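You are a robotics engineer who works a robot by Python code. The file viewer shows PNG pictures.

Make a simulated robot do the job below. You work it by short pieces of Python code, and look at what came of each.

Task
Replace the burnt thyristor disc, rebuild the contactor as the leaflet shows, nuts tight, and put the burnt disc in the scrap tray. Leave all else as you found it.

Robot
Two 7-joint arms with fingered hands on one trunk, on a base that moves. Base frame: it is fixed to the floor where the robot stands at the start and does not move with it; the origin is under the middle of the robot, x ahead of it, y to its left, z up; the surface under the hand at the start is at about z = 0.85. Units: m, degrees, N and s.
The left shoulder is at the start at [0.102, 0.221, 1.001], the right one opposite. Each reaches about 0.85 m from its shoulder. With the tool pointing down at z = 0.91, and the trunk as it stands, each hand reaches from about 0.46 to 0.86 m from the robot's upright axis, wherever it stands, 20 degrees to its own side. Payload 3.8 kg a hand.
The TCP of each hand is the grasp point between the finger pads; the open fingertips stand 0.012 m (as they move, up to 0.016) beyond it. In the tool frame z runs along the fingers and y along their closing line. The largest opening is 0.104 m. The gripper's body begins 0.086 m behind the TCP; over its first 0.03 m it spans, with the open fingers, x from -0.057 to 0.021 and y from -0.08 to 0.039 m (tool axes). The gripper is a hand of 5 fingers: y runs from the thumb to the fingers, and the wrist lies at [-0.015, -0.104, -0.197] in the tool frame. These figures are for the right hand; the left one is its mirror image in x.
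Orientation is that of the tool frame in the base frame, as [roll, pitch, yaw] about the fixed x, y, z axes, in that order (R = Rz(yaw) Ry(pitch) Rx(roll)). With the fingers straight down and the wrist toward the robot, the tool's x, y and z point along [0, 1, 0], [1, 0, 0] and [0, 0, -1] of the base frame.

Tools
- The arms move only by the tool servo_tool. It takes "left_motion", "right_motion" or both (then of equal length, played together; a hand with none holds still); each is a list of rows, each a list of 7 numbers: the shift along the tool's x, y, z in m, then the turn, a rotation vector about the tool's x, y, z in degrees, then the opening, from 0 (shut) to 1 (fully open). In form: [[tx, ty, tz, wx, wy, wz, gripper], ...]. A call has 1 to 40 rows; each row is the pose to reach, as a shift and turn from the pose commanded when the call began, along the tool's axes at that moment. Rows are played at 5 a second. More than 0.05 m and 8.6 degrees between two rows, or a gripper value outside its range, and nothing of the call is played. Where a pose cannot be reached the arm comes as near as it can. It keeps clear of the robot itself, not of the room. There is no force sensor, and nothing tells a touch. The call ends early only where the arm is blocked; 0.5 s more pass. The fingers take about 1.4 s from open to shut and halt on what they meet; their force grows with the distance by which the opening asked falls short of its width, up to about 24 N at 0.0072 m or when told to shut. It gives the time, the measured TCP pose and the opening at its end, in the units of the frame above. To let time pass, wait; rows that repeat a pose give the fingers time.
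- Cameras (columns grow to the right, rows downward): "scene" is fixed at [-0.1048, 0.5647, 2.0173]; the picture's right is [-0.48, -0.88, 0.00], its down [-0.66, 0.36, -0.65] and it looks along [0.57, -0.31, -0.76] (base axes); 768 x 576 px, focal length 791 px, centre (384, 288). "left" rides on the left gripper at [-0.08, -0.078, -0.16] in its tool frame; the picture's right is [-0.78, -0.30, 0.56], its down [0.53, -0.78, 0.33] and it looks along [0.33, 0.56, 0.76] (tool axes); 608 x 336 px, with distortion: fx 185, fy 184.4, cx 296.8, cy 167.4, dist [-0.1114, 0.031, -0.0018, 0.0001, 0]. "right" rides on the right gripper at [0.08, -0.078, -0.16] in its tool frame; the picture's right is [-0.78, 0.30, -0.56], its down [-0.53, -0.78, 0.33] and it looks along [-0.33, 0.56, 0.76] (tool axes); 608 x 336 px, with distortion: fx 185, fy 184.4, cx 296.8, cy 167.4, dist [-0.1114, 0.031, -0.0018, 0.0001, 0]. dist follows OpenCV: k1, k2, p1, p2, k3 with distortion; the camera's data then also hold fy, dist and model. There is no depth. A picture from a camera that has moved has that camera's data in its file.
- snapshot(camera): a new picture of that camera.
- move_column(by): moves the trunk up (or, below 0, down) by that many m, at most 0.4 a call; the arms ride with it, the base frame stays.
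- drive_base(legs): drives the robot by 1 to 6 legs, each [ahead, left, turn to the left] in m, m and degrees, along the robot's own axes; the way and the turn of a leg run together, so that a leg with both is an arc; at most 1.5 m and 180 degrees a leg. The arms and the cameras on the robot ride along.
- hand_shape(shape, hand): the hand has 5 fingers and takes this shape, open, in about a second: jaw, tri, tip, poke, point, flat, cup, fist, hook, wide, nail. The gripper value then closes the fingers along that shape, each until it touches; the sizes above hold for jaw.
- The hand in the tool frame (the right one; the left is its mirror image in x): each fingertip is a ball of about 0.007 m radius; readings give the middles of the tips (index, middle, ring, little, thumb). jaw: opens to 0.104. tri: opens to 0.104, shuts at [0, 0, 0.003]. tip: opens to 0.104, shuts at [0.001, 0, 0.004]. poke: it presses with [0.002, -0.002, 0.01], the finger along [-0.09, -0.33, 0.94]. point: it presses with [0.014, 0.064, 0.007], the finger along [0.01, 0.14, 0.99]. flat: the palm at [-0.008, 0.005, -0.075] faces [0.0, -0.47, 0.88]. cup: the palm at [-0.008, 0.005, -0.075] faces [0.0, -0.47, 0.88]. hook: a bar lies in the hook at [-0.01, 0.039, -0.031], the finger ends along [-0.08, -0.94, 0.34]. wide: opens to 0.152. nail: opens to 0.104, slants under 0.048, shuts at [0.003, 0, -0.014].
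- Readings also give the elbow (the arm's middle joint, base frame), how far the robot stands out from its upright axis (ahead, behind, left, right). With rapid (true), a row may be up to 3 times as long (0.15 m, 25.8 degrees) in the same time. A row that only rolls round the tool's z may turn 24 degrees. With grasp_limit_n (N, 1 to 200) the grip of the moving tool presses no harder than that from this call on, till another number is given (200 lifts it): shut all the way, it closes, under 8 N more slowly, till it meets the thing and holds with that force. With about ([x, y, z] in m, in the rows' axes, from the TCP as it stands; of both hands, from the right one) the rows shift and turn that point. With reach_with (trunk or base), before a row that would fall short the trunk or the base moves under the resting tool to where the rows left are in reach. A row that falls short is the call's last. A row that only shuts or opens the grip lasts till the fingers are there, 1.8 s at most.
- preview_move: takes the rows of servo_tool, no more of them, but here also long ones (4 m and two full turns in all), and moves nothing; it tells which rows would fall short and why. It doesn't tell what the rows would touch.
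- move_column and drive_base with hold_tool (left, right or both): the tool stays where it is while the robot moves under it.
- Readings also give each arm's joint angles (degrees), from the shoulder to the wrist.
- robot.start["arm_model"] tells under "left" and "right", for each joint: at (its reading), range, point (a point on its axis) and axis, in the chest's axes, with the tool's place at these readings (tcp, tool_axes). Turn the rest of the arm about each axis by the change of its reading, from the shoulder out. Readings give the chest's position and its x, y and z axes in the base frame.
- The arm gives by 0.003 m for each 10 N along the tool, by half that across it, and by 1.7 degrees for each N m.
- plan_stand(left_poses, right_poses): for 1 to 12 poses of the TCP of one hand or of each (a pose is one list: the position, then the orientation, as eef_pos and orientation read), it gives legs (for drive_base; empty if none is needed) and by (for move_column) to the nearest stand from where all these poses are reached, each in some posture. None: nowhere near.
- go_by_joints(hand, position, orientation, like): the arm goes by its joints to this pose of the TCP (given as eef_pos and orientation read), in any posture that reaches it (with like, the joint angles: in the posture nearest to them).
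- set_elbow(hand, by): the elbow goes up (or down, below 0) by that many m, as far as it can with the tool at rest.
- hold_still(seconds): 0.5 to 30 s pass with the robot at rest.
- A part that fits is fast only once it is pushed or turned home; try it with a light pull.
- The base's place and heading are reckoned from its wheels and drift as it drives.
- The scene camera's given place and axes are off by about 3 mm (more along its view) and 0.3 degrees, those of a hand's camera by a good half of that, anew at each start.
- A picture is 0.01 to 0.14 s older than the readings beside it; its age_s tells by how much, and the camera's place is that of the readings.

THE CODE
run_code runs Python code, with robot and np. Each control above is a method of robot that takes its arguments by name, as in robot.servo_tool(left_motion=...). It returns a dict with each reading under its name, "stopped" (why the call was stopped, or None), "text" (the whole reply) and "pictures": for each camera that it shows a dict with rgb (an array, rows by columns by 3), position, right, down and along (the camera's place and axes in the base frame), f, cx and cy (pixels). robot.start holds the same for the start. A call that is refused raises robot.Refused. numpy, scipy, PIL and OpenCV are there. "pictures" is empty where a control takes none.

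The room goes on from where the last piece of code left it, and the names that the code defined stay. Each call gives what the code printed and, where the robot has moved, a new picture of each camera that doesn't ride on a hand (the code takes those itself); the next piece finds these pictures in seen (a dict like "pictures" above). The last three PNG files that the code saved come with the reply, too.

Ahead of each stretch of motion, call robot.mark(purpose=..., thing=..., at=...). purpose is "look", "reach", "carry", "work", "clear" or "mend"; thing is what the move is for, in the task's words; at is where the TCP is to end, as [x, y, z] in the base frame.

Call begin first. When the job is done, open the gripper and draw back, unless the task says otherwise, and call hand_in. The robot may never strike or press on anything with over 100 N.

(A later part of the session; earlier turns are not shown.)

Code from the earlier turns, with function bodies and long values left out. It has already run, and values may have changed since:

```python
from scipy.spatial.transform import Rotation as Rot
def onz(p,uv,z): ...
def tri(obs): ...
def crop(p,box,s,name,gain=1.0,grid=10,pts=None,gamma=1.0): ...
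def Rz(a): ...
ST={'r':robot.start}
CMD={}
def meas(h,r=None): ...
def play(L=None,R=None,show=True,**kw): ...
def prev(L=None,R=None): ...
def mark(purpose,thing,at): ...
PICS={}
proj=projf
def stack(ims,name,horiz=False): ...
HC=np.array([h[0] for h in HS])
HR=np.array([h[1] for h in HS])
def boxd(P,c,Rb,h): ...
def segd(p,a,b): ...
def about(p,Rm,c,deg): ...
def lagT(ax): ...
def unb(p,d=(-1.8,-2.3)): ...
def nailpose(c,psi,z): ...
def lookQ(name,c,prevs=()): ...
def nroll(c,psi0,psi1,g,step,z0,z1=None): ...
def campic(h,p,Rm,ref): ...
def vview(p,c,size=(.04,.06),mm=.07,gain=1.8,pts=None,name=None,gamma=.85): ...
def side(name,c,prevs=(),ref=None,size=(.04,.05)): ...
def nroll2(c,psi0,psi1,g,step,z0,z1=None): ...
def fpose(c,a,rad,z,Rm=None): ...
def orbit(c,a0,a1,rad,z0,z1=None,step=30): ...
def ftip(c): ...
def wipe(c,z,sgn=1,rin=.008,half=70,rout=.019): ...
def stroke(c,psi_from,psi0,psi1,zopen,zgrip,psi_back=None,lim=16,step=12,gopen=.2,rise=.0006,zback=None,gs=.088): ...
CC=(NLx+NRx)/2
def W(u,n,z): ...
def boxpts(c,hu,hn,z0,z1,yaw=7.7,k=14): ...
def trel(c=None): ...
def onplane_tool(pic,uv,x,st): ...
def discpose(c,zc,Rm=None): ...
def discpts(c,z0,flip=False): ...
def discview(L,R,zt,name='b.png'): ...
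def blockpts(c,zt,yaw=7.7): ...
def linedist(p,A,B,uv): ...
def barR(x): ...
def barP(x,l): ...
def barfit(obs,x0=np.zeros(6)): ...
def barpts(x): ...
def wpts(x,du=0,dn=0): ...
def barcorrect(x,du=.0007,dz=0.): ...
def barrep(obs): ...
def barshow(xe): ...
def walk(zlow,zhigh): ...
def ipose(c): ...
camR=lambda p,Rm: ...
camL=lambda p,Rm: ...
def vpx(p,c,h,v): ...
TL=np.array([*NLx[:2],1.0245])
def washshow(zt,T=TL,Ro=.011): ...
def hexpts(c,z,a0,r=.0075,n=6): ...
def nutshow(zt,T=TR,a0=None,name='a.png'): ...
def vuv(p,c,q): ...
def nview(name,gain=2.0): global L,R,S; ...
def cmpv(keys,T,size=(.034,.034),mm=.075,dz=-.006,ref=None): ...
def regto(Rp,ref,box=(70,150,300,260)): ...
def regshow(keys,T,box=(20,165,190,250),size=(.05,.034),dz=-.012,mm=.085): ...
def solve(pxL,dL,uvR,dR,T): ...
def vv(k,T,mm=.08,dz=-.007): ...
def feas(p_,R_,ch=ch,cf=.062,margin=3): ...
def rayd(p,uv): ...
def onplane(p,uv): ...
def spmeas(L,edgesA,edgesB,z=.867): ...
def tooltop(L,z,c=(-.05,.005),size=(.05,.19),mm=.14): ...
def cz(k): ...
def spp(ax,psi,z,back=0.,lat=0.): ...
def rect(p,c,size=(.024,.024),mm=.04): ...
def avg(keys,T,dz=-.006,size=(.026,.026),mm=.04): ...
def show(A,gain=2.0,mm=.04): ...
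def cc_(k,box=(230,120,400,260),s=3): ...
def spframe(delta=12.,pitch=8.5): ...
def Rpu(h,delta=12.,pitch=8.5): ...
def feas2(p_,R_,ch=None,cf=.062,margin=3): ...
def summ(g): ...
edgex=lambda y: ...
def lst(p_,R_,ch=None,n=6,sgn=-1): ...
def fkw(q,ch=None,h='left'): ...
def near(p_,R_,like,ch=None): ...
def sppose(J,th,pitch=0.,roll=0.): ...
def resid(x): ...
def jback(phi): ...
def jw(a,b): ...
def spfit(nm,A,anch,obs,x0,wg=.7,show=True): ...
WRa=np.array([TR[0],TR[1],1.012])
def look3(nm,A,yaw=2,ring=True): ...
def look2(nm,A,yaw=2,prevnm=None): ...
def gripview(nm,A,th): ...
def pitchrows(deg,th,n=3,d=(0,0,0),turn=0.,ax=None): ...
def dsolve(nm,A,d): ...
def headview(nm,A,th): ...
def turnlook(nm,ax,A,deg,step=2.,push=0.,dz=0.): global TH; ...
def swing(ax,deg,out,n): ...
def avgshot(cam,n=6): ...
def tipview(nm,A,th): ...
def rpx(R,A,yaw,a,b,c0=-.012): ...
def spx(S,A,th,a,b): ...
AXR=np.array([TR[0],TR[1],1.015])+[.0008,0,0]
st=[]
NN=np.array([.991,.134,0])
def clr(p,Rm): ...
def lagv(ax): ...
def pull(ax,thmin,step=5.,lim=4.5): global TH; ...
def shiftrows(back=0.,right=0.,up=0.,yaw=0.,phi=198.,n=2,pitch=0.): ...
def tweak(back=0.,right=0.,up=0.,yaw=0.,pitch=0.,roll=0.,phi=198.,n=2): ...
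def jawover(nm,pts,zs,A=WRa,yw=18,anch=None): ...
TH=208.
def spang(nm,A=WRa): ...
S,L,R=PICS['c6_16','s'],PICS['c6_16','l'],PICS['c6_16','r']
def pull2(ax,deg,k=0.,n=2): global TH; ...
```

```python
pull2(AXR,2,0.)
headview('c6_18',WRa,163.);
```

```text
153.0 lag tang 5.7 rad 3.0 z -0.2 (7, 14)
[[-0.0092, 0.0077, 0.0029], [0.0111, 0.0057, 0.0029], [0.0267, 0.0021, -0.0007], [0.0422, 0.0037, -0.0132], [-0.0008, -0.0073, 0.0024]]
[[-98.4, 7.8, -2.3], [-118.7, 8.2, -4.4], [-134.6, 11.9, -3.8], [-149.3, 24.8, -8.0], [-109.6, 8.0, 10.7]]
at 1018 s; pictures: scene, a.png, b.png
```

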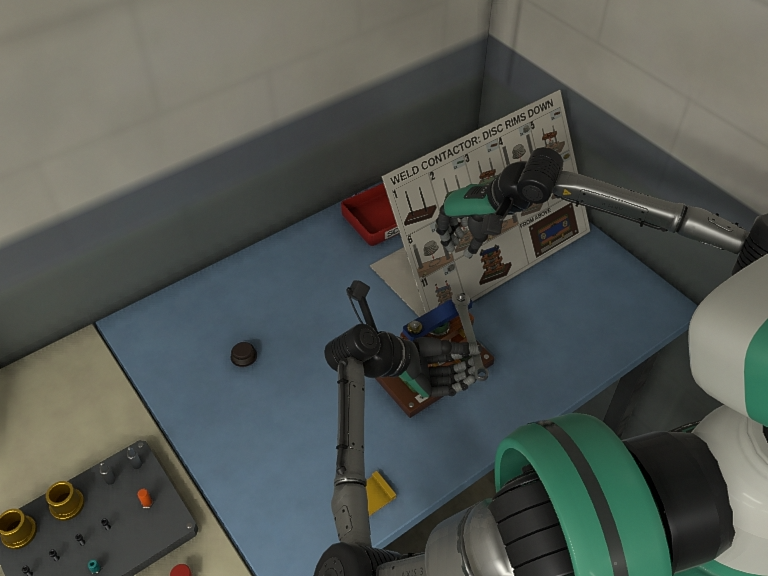

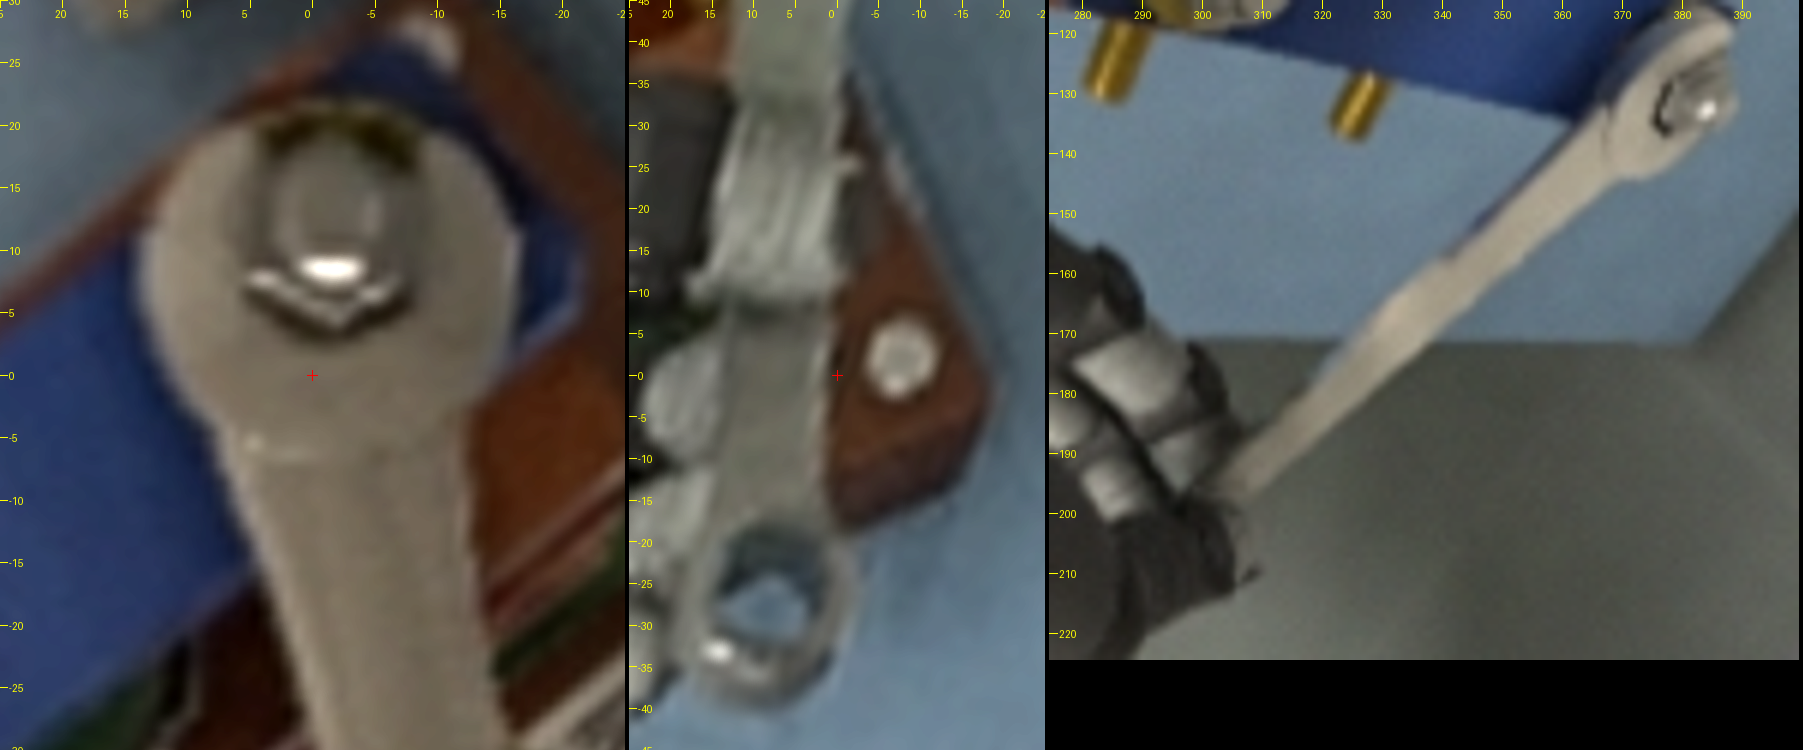

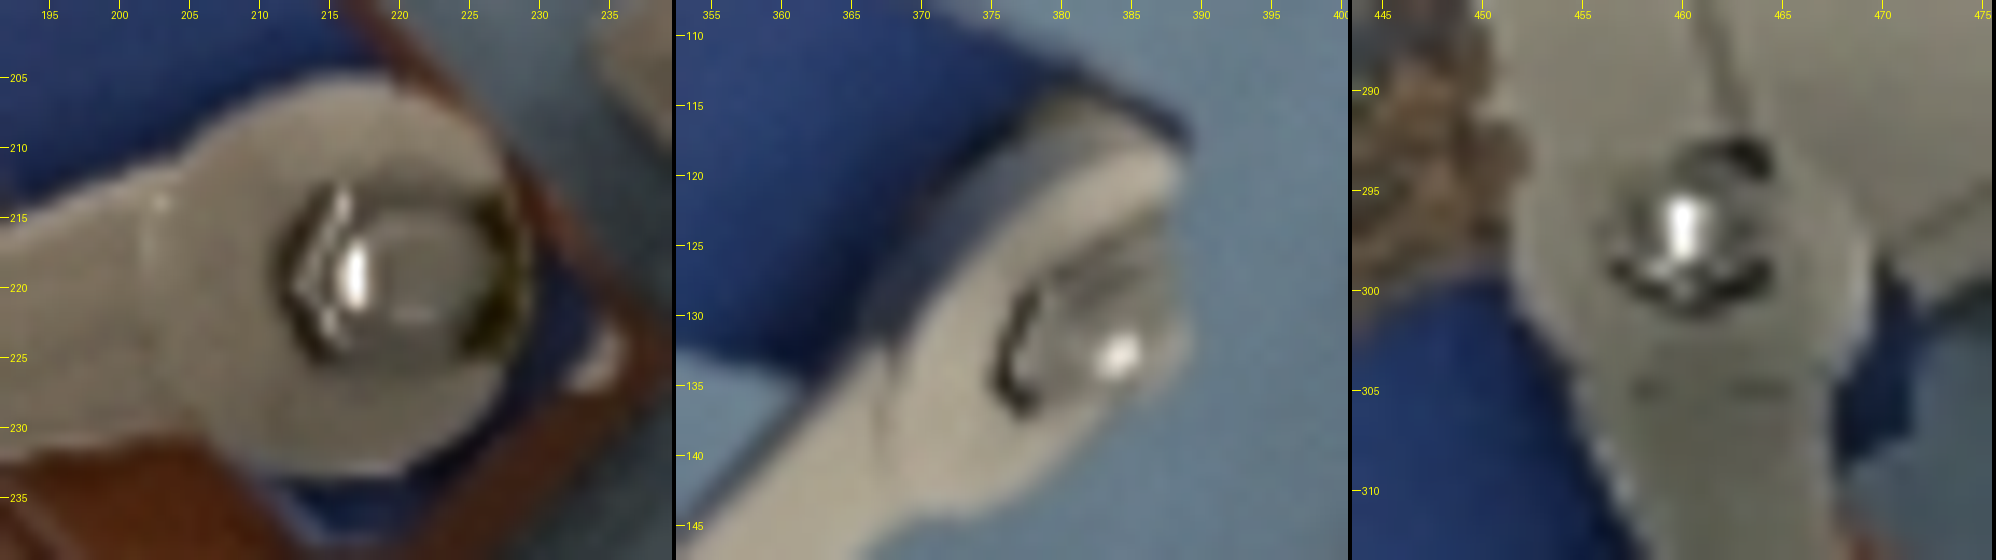

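```python
pull2(AXR,4,0.)
headview('c6_19',WRa,163.);
```

```text
149.0 lag tang 6.7 rad 2.2 z 2.2 (8, 14)
[[-0.0034, 0.0085, 0.0042], [0.0111, 0.0057, 0.0029], [0.0283, 0.0021, -0.0009], [0.0422, 0.0037, -0.0132], [0.0002, -0.0067, 0.0028]]
[[-102.3, 13.1, -1.9], [-117.1, 14.6, -2.0], [-134.6, 18.6, -1.7], [-147.8, 31.1, -5.6], [-108.8, 14.1, 12.3]]
at 1018 s; pictures: scene, a.png, b.png
```

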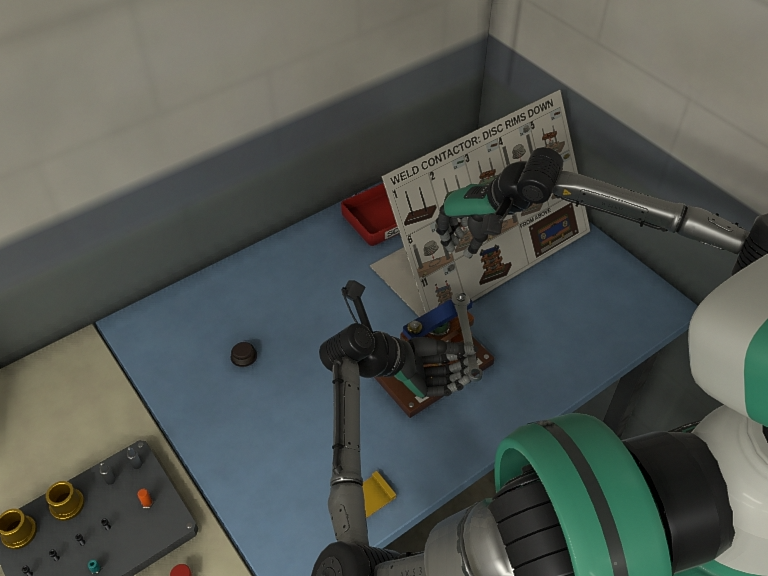

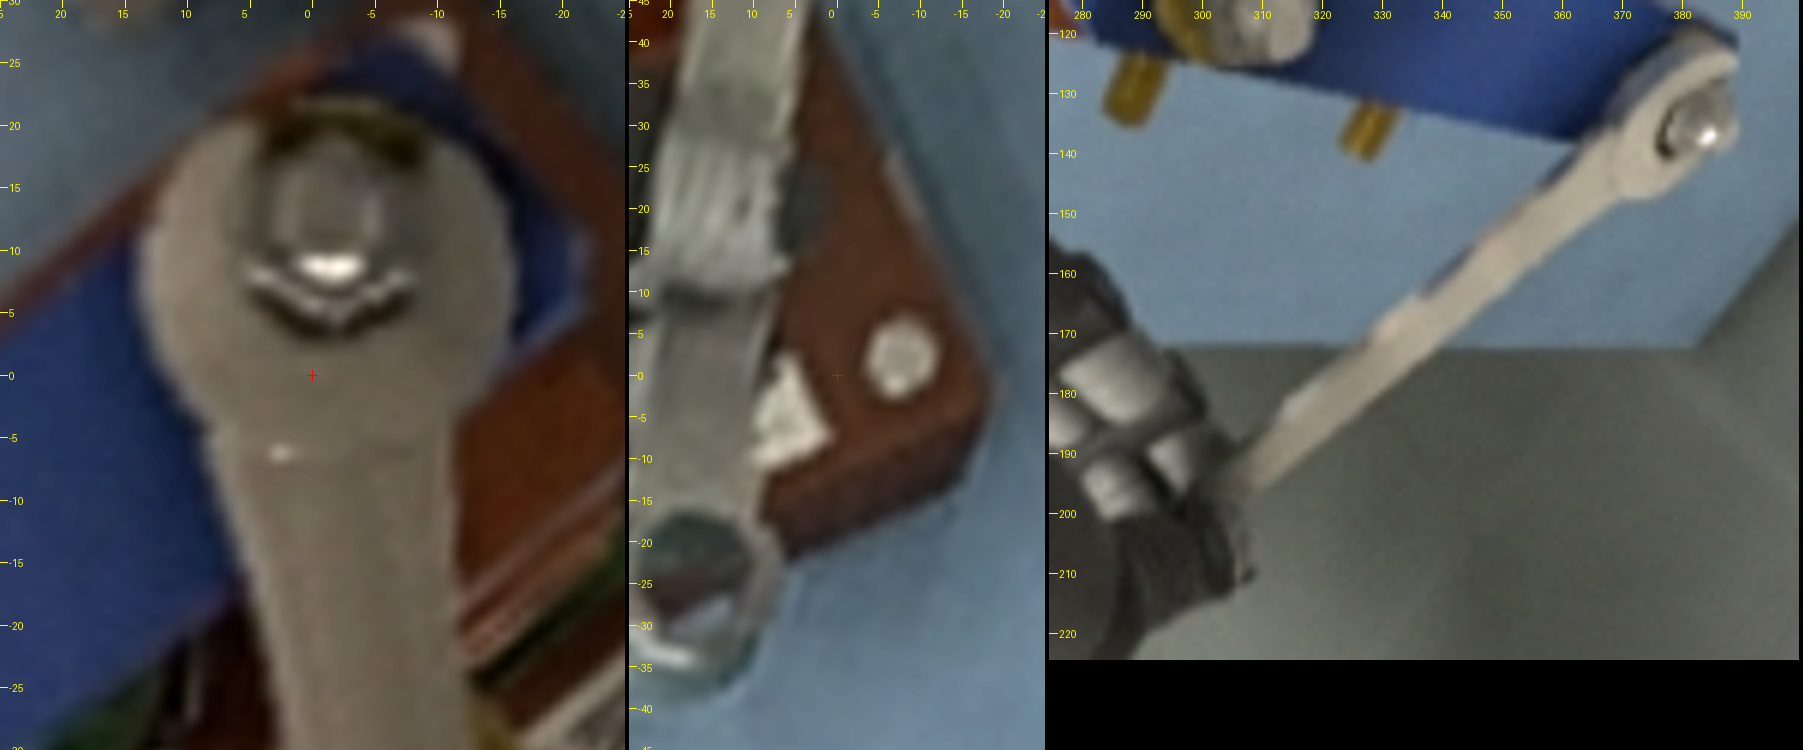

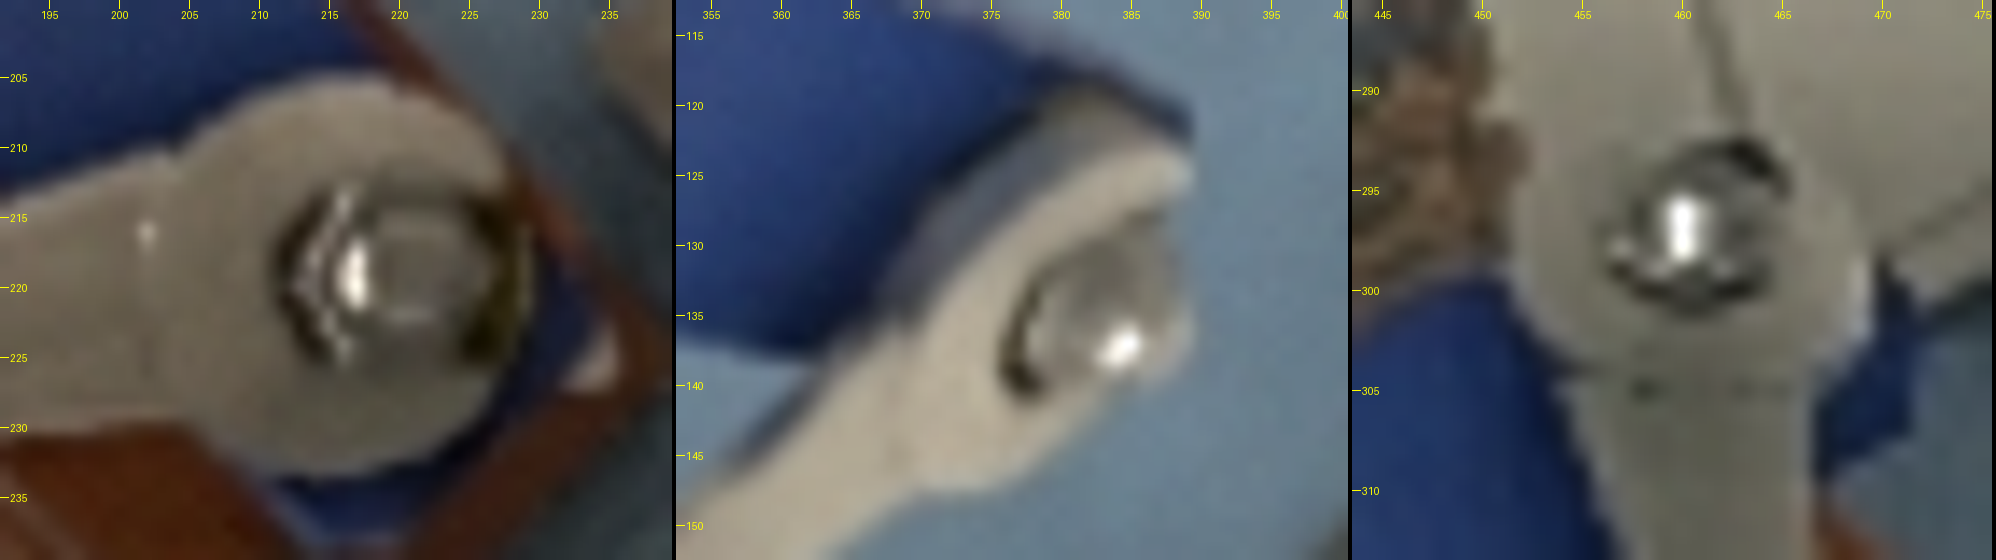

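```python
pull2(AXR,4,0.)
headview('c6_20',WRa,153.); print(meas('left')[0],ST['r']['left_orientation'],Rot.from_matrix(CMD['left'][1]).as_euler('xyz',degrees=True))
```

```text
145.0 lag tang 6.1 rad 2.0 z -0.5 (11, 14)
[[-0.0001, 0.0068, 0.0028], [0.0111, 0.0057, 0.0029], [0.0283, 0.0021, -0.0009], [0.0422, 0.0037, -0.0132], [0.0002, -0.0067, 0.0028]]
[[-106.5, 4.1, -3.5], [-117.5, 2.3, -4.7], [-135.5, 3.1, -4.4], [-150.7, 13.2, -8.3], [-109.3, 3.2, 9.6]]
[0.4758 0.1056 1.0152] [-91.9, 11.3, 162.0] [-91.9794  11.5636 162.5764]
at 1019 s; pictures: scene, a.png, b.png
```

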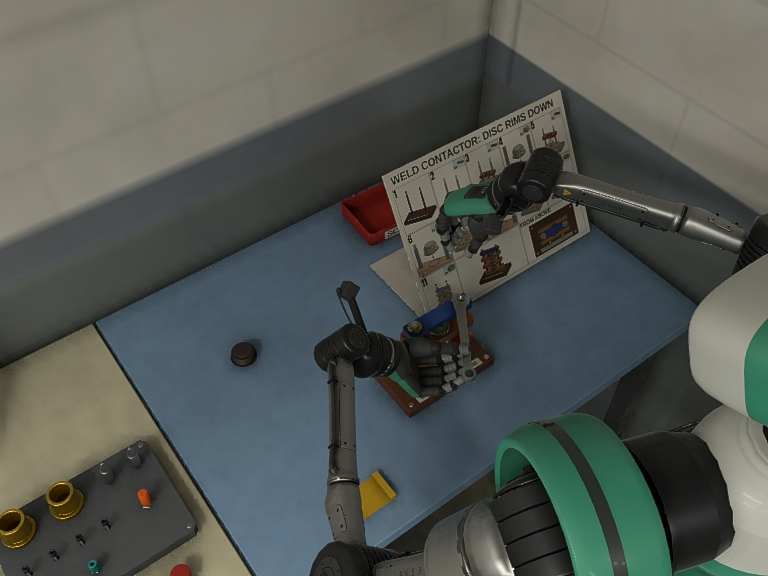

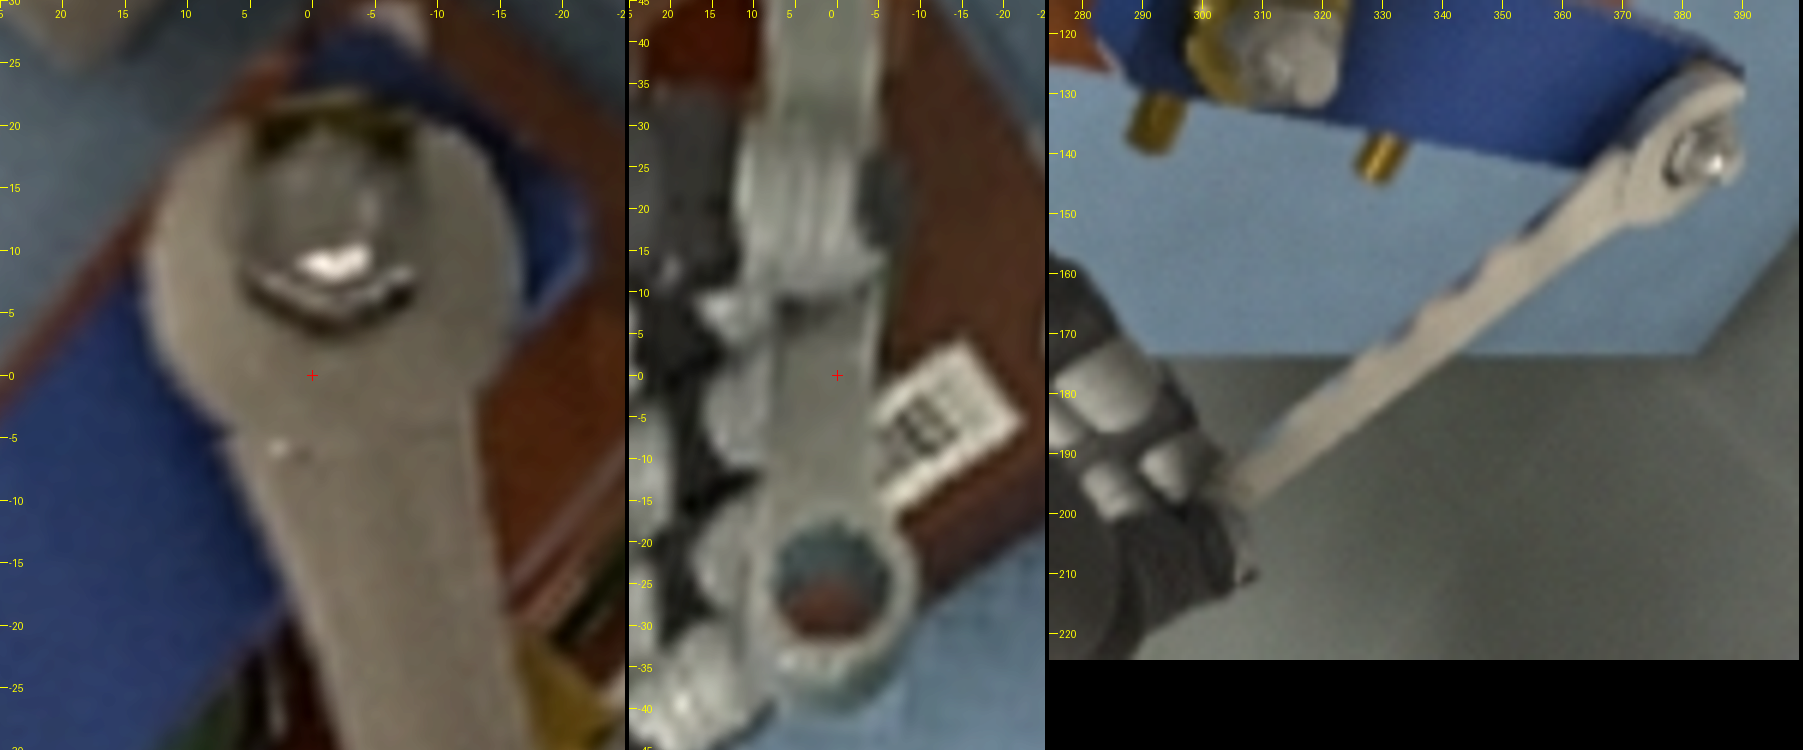

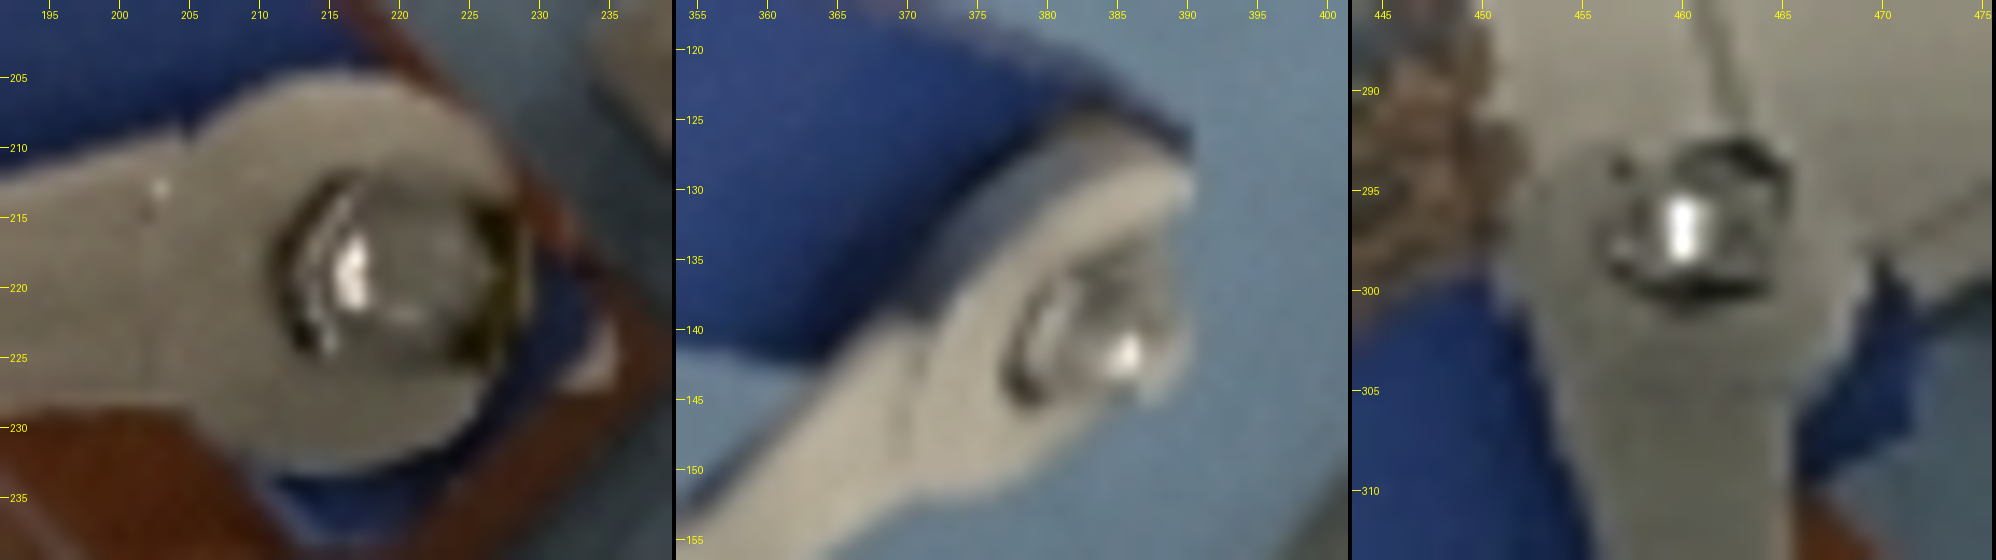

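```python
pm,Rm=meas('left')
def clr3(q,Q):
    P=HC@Q.T+q
    dd=[np.min([segd(x,s_,s_+NN*.03) for s_ in st])-.0045 for x in P]
    d2=boxd(P,np.array([CC[0],CC[1],.9175]),Rz(7.7),np.array([.027,.066,.0675])); d3=boxd(P,np.array([CC[0],CC[1],1.0]),Rz(7.7),np.array([.015,.064,.024]))
    return [(int((a-HR).min()*1e3),int((a-HR).argmin())) for a in (np.array(dd),d2,d3)]
for d in (0,4,8,12,16,20,25):
    q,_=about(pm,Rm,AXR,-d); fw=Rz(152-d-180)@[1,0,0]
    Q5=Rot.from_rotvec(fw*np.radians(4)).as_matrix()
    print(d,clr3(q,Rm),clr3(q,Rz(-.5*d)@Rm),clr3(q+[0,0,.002],Rz(-.5*d)@Q5@Rm))
S,L,R=PICS['c6_20','s'],PICS['c6_20','l'],PICS['c6_20','r']
stack([crop(R,(90,100,280,300),4,None,gain=1.8),crop(L,(200,40,420,240),4,None,gain=1.6,grid=20)],'a.png',True)
```

```text
0 [(15, 13), (9, 14), (19, 14)] [(15, 13), (9, 14), (19, 14)] [(18, 13), (12, 14), (19, 14)]
4 [(18, 13), (12, 13), (20, 14)] [(16, 13), (10, 14), (17, 14)] [(20, 13), (12, 13), (17, 14)]
8 [(20, 12), (7, 13), (19, 13)] [(19, 12), (5, 13), (17, 13)] [(22, 12), (6, 13), (15, 13)]
12 [(20, 12), (2, 13), (13, 13)] [(19, 12), (0, 13), (10, 13)] [(22, 12), (0, 13), (9, 13)]
16 [(22, 12), (-1, 13), (8, 13)] [(20, 12), (-6, 13), (3, 13)] [(23, 12), (-2, 13), (2, 13)]
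20 [(24, 0), (0, 13), (5, 13)] [(23, 12), (-5, 13), (-1, 13)] [(26, 12), (-1, 13), (-2, 13)]
25 [(25, 0), (3, 13), (5, 13)] [(24, 0), (-3, 13), (-2, 13)] [(26, 0), (0, 13), (-1, 13)]
at 1019 s; pictures: a.png
```

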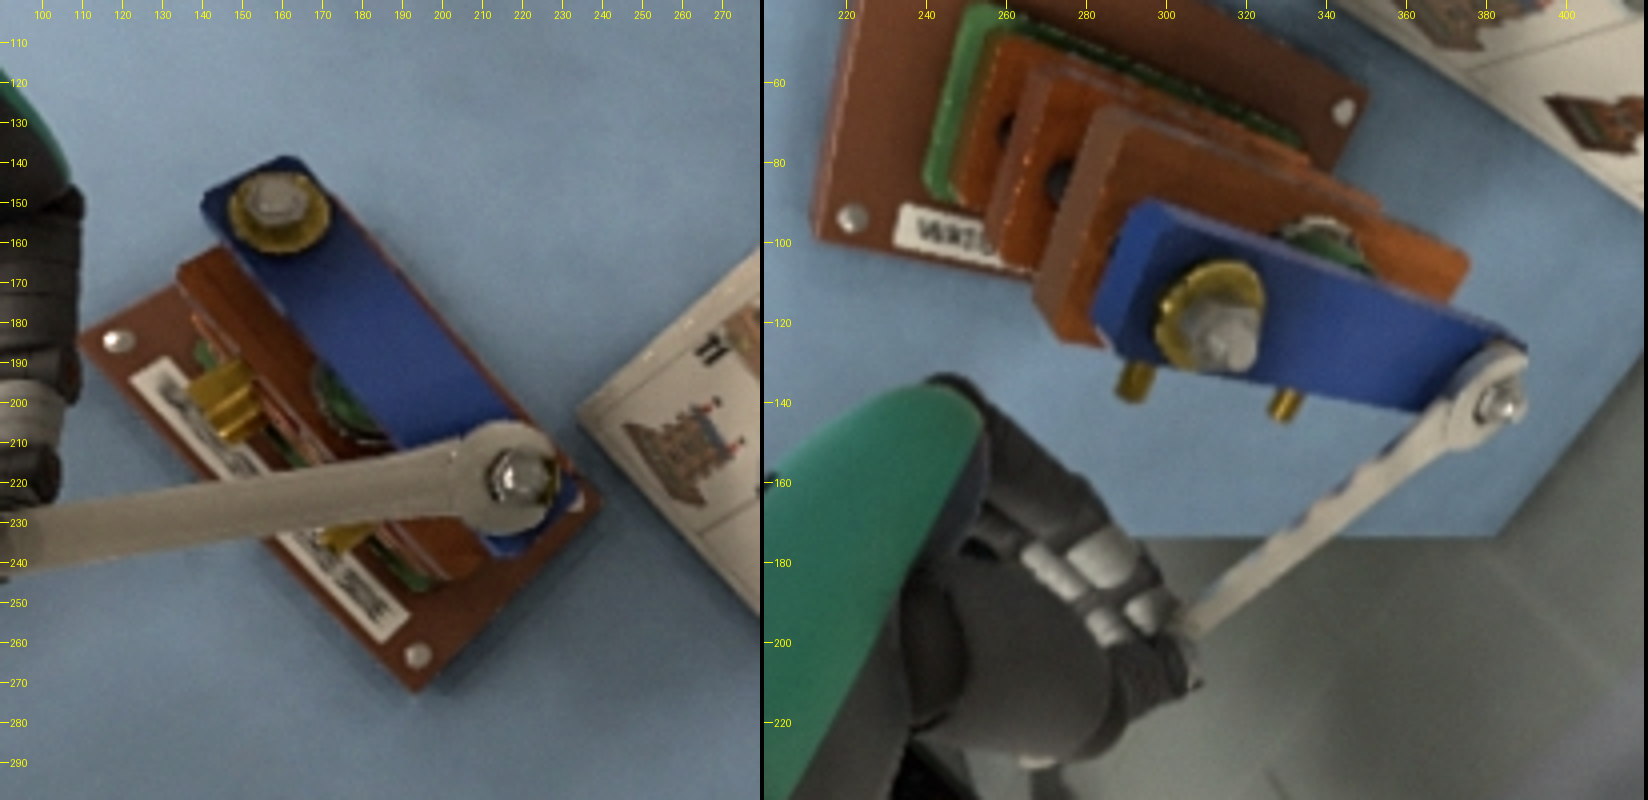

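```python
Lu=unb(L)
for a,b in [((134,167),(272,124)),((134,167),(275,126))]:
    print(tri([(R,a),(Lu,b)]))
print(tri([(R,(159,150)),(Lu,(315,127))]),TL)
for z in (.975,.98,.985): print(z,((onz(R,(134,167),z)-[*CC[:2],0])@Rz(7.7)).round(4),((onz(Lu,(274,126),z)-[*CC[:2],0])@Rz(7.7)).round(4),((onz(Lu,(289,72),z)-[*CC[:2],0])@Rz(7.7)).round(4))
P=HC@Rm.T+pm
stack([crop(R,(60,100,250,300),4,None,gain=1.8,pts=proj(R,P)),crop(L,(200,40,420,240),4,None,gain=1.6,grid=20,pts=proj(Lu,P[[0,4,5,6,12,13,14,15,16]]))],'a.png',True)
```

```text
(array([0.5303, 0.152 , 0.9794]), [array([ 0.09, -0.  ]), array([-0.07,  0.07])])
(array([0.5304, 0.1506, 0.9828]), [array([ 0.43, -0.01]), array([-0.31,  0.32])])
(array([0.5546, 0.1442, 1.0195]), [array([-0.72,  0.06]), array([ 0.68, -0.63])]) [0.5564 0.1461 1.0245]
0.975 [-0.0248  0.0591  0.975 ] [-0.0288  0.0523  0.975 ] [0.0197 0.0576 0.975 ]
0.98 [-0.0253  0.0573  0.98  ] [-0.0263  0.0552  0.98  ] [0.0204 0.0603 0.98  ]
0.985 [-0.0257  0.0555  0.985 ] [-0.0239  0.0581  0.985 ] [0.021 0.063 0.985]
at 1019 s; pictures: a.png
```

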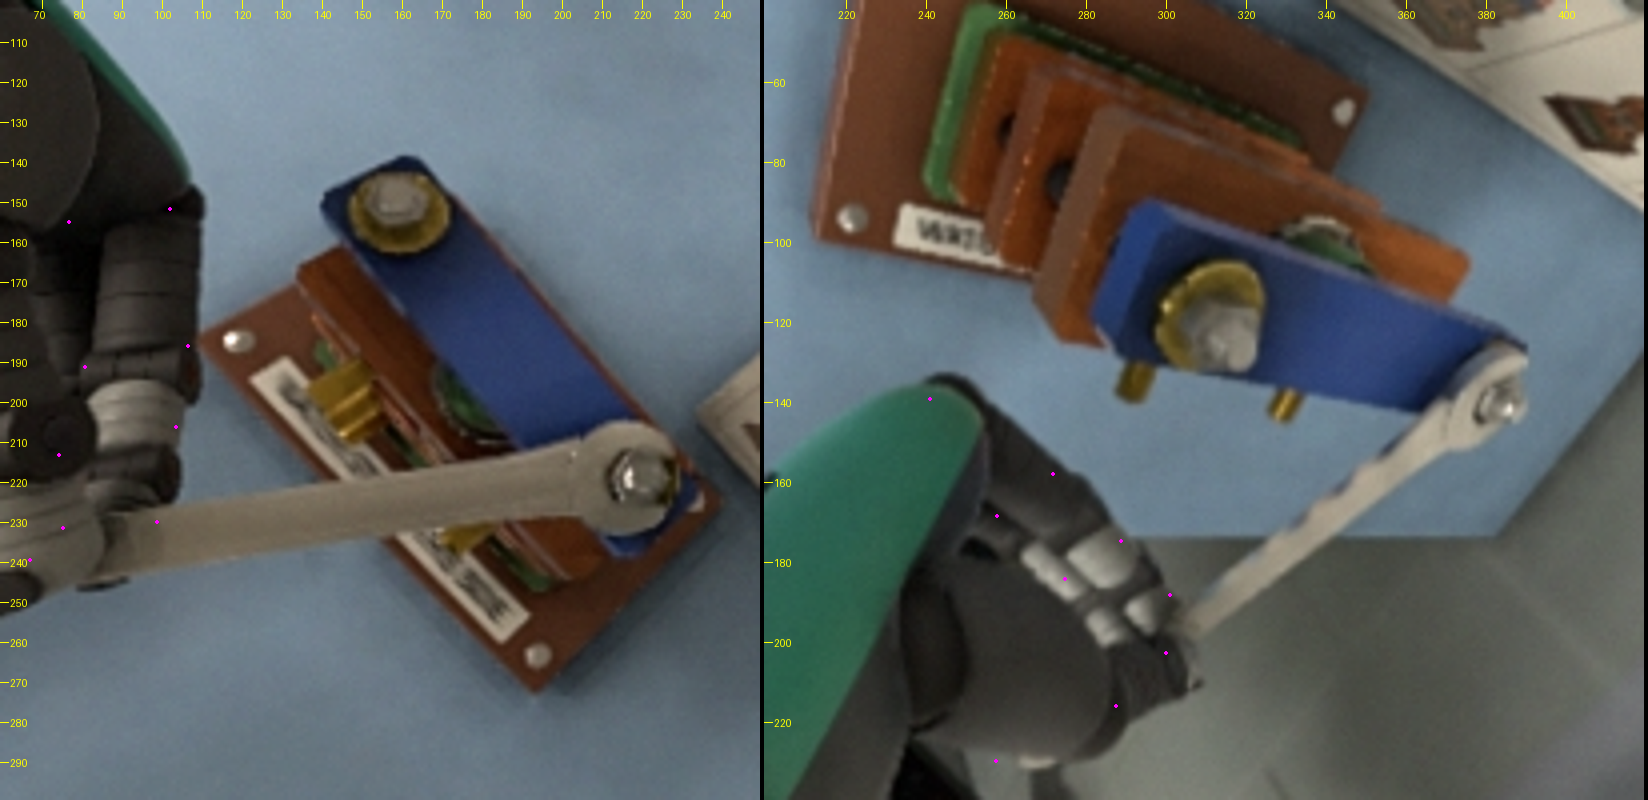

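```python
def pull2(ax,deg,k=0.,n=2,cmin=-6):
    global TH
    p,Rm=CMD['left']; rows=[]
    for i in range(1,n+1):
        q,_=about(p,Rm,ax,-deg*i/n); rows.append((q,Rz(-deg*i/n*k)@Rm,0.))
    t=prev(L=rows); assert t.startswith('every'),t
    c=clr(*rows[-1][:2]); assert c[0]>=cmin,c
    mark('work','right nut',rows[-1][0]); play(L=rows,show=False); TH-=deg; print(TH,lagT(ax),c)
pull2(AXR,4,.5)
if lagv(AXR)<7.5: pull2(AXR,4,.5)
headview('c6_21',WRa,148.);
```

```text
141.0 lag tang 7.5 rad 2.9 z 0.6 (6, 13)
137.0 lag tang 8.2 rad 2.0 z 0.7 (0, 13)
[[-0.0061, 0.0078, 0.0042], [0.0111, 0.0057, 0.0029], [0.0283, 0.0021, -0.0009], [0.0422, 0.0037, -0.0132], [-0.0004, -0.0071, 0.0025]]
[[-100.1, 7.6, -2.2], [-117.4, 5.8, -3.5], [-135.3, 6.4, -3.1], [-150.7, 16.2, -6.9], [-108.7, 7.2, 11.3]]
at 1021 s; pictures: scene, a.png, b.png
```

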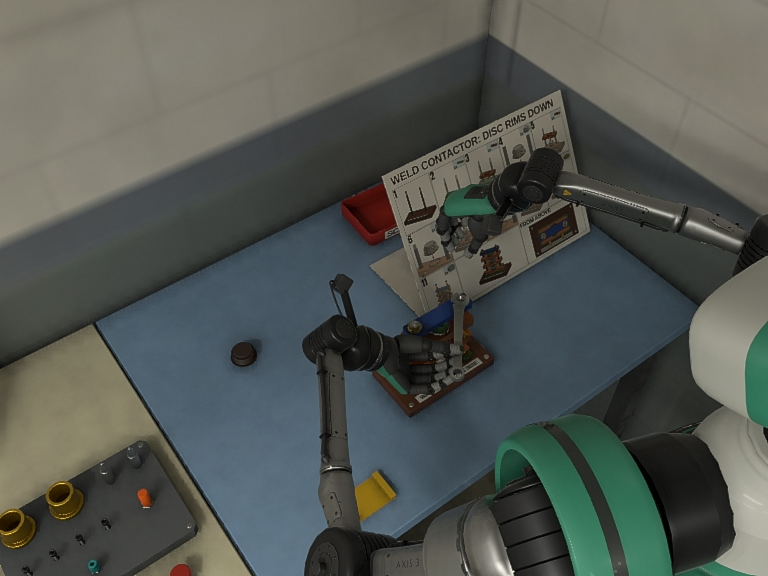

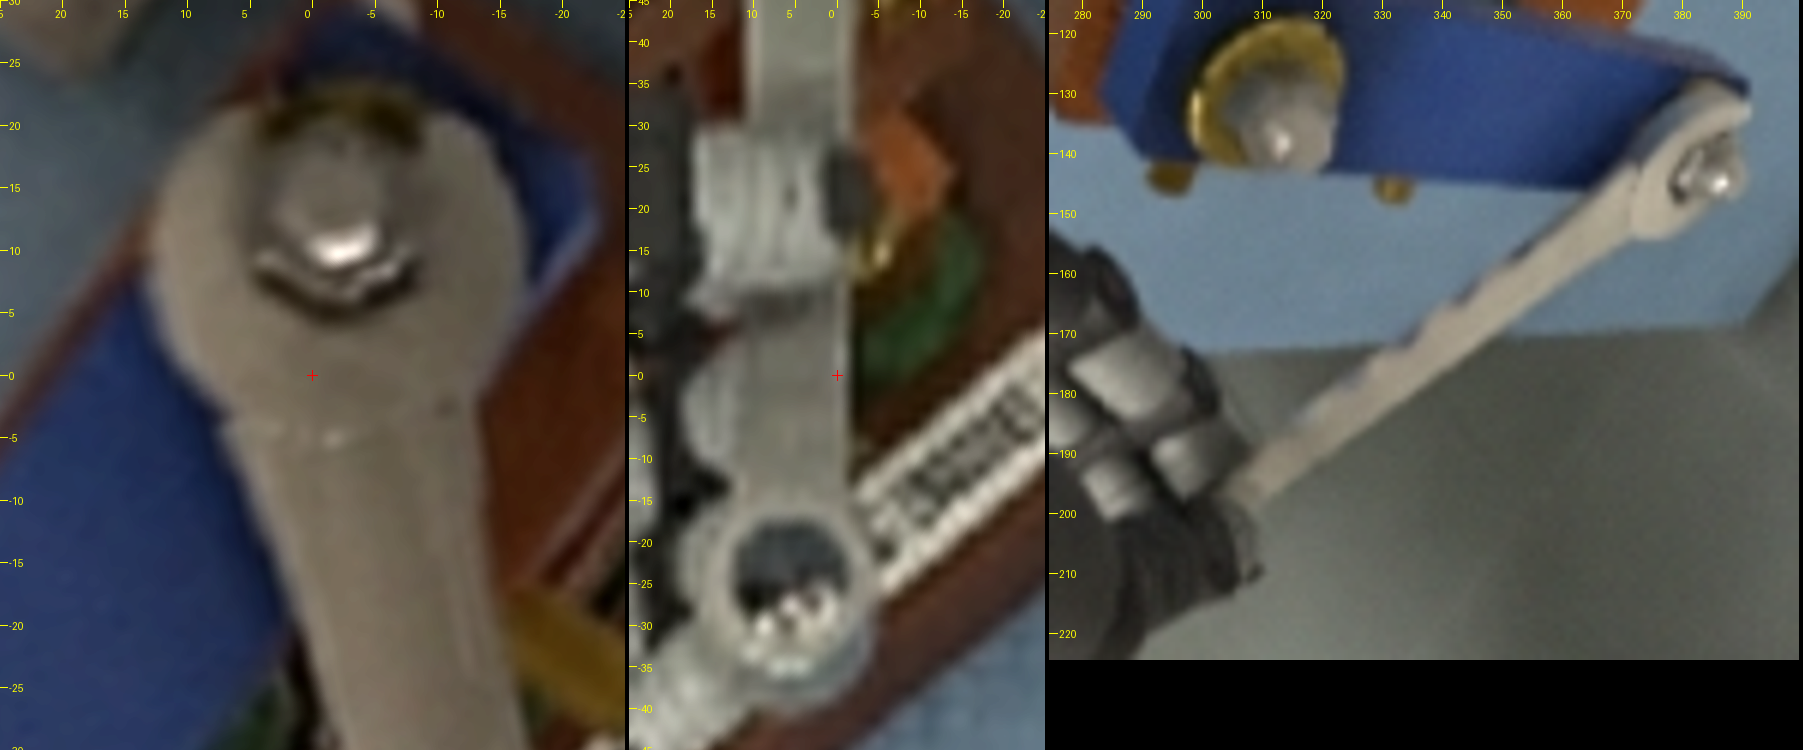

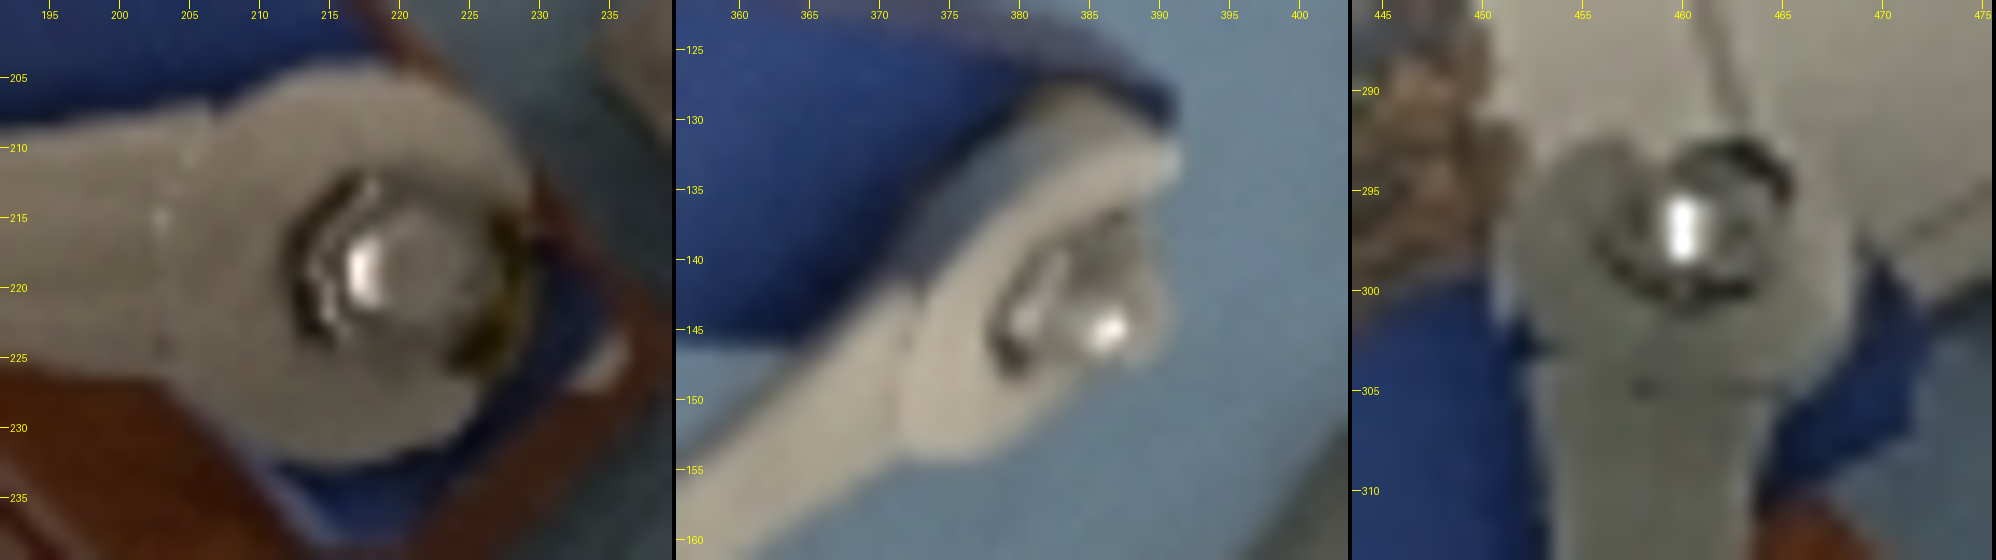

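```python
pull2(AXR,3,.5)
headview('c6_22',WRa,148.);
```

```text
134.0 lag tang 8.1 rad 4.2 z 0.2 (-4, 13)
[[-0.0061, 0.0078, 0.0042], [0.0111, 0.0057, 0.0029], [0.0283, 0.0021, -0.0009], [0.0422, 0.0037, -0.0132], [0.0004, -0.0072, 0.0027]]
[[-101.6, 13.6, -2.7], [-118.9, 12.4, -4.0], [-136.8, 13.4, -3.7], [-151.9, 23.7, -7.6], [-111.0, 13.2, 10.8]]
at 1022 s; pictures: scene, a.png, b.png
```

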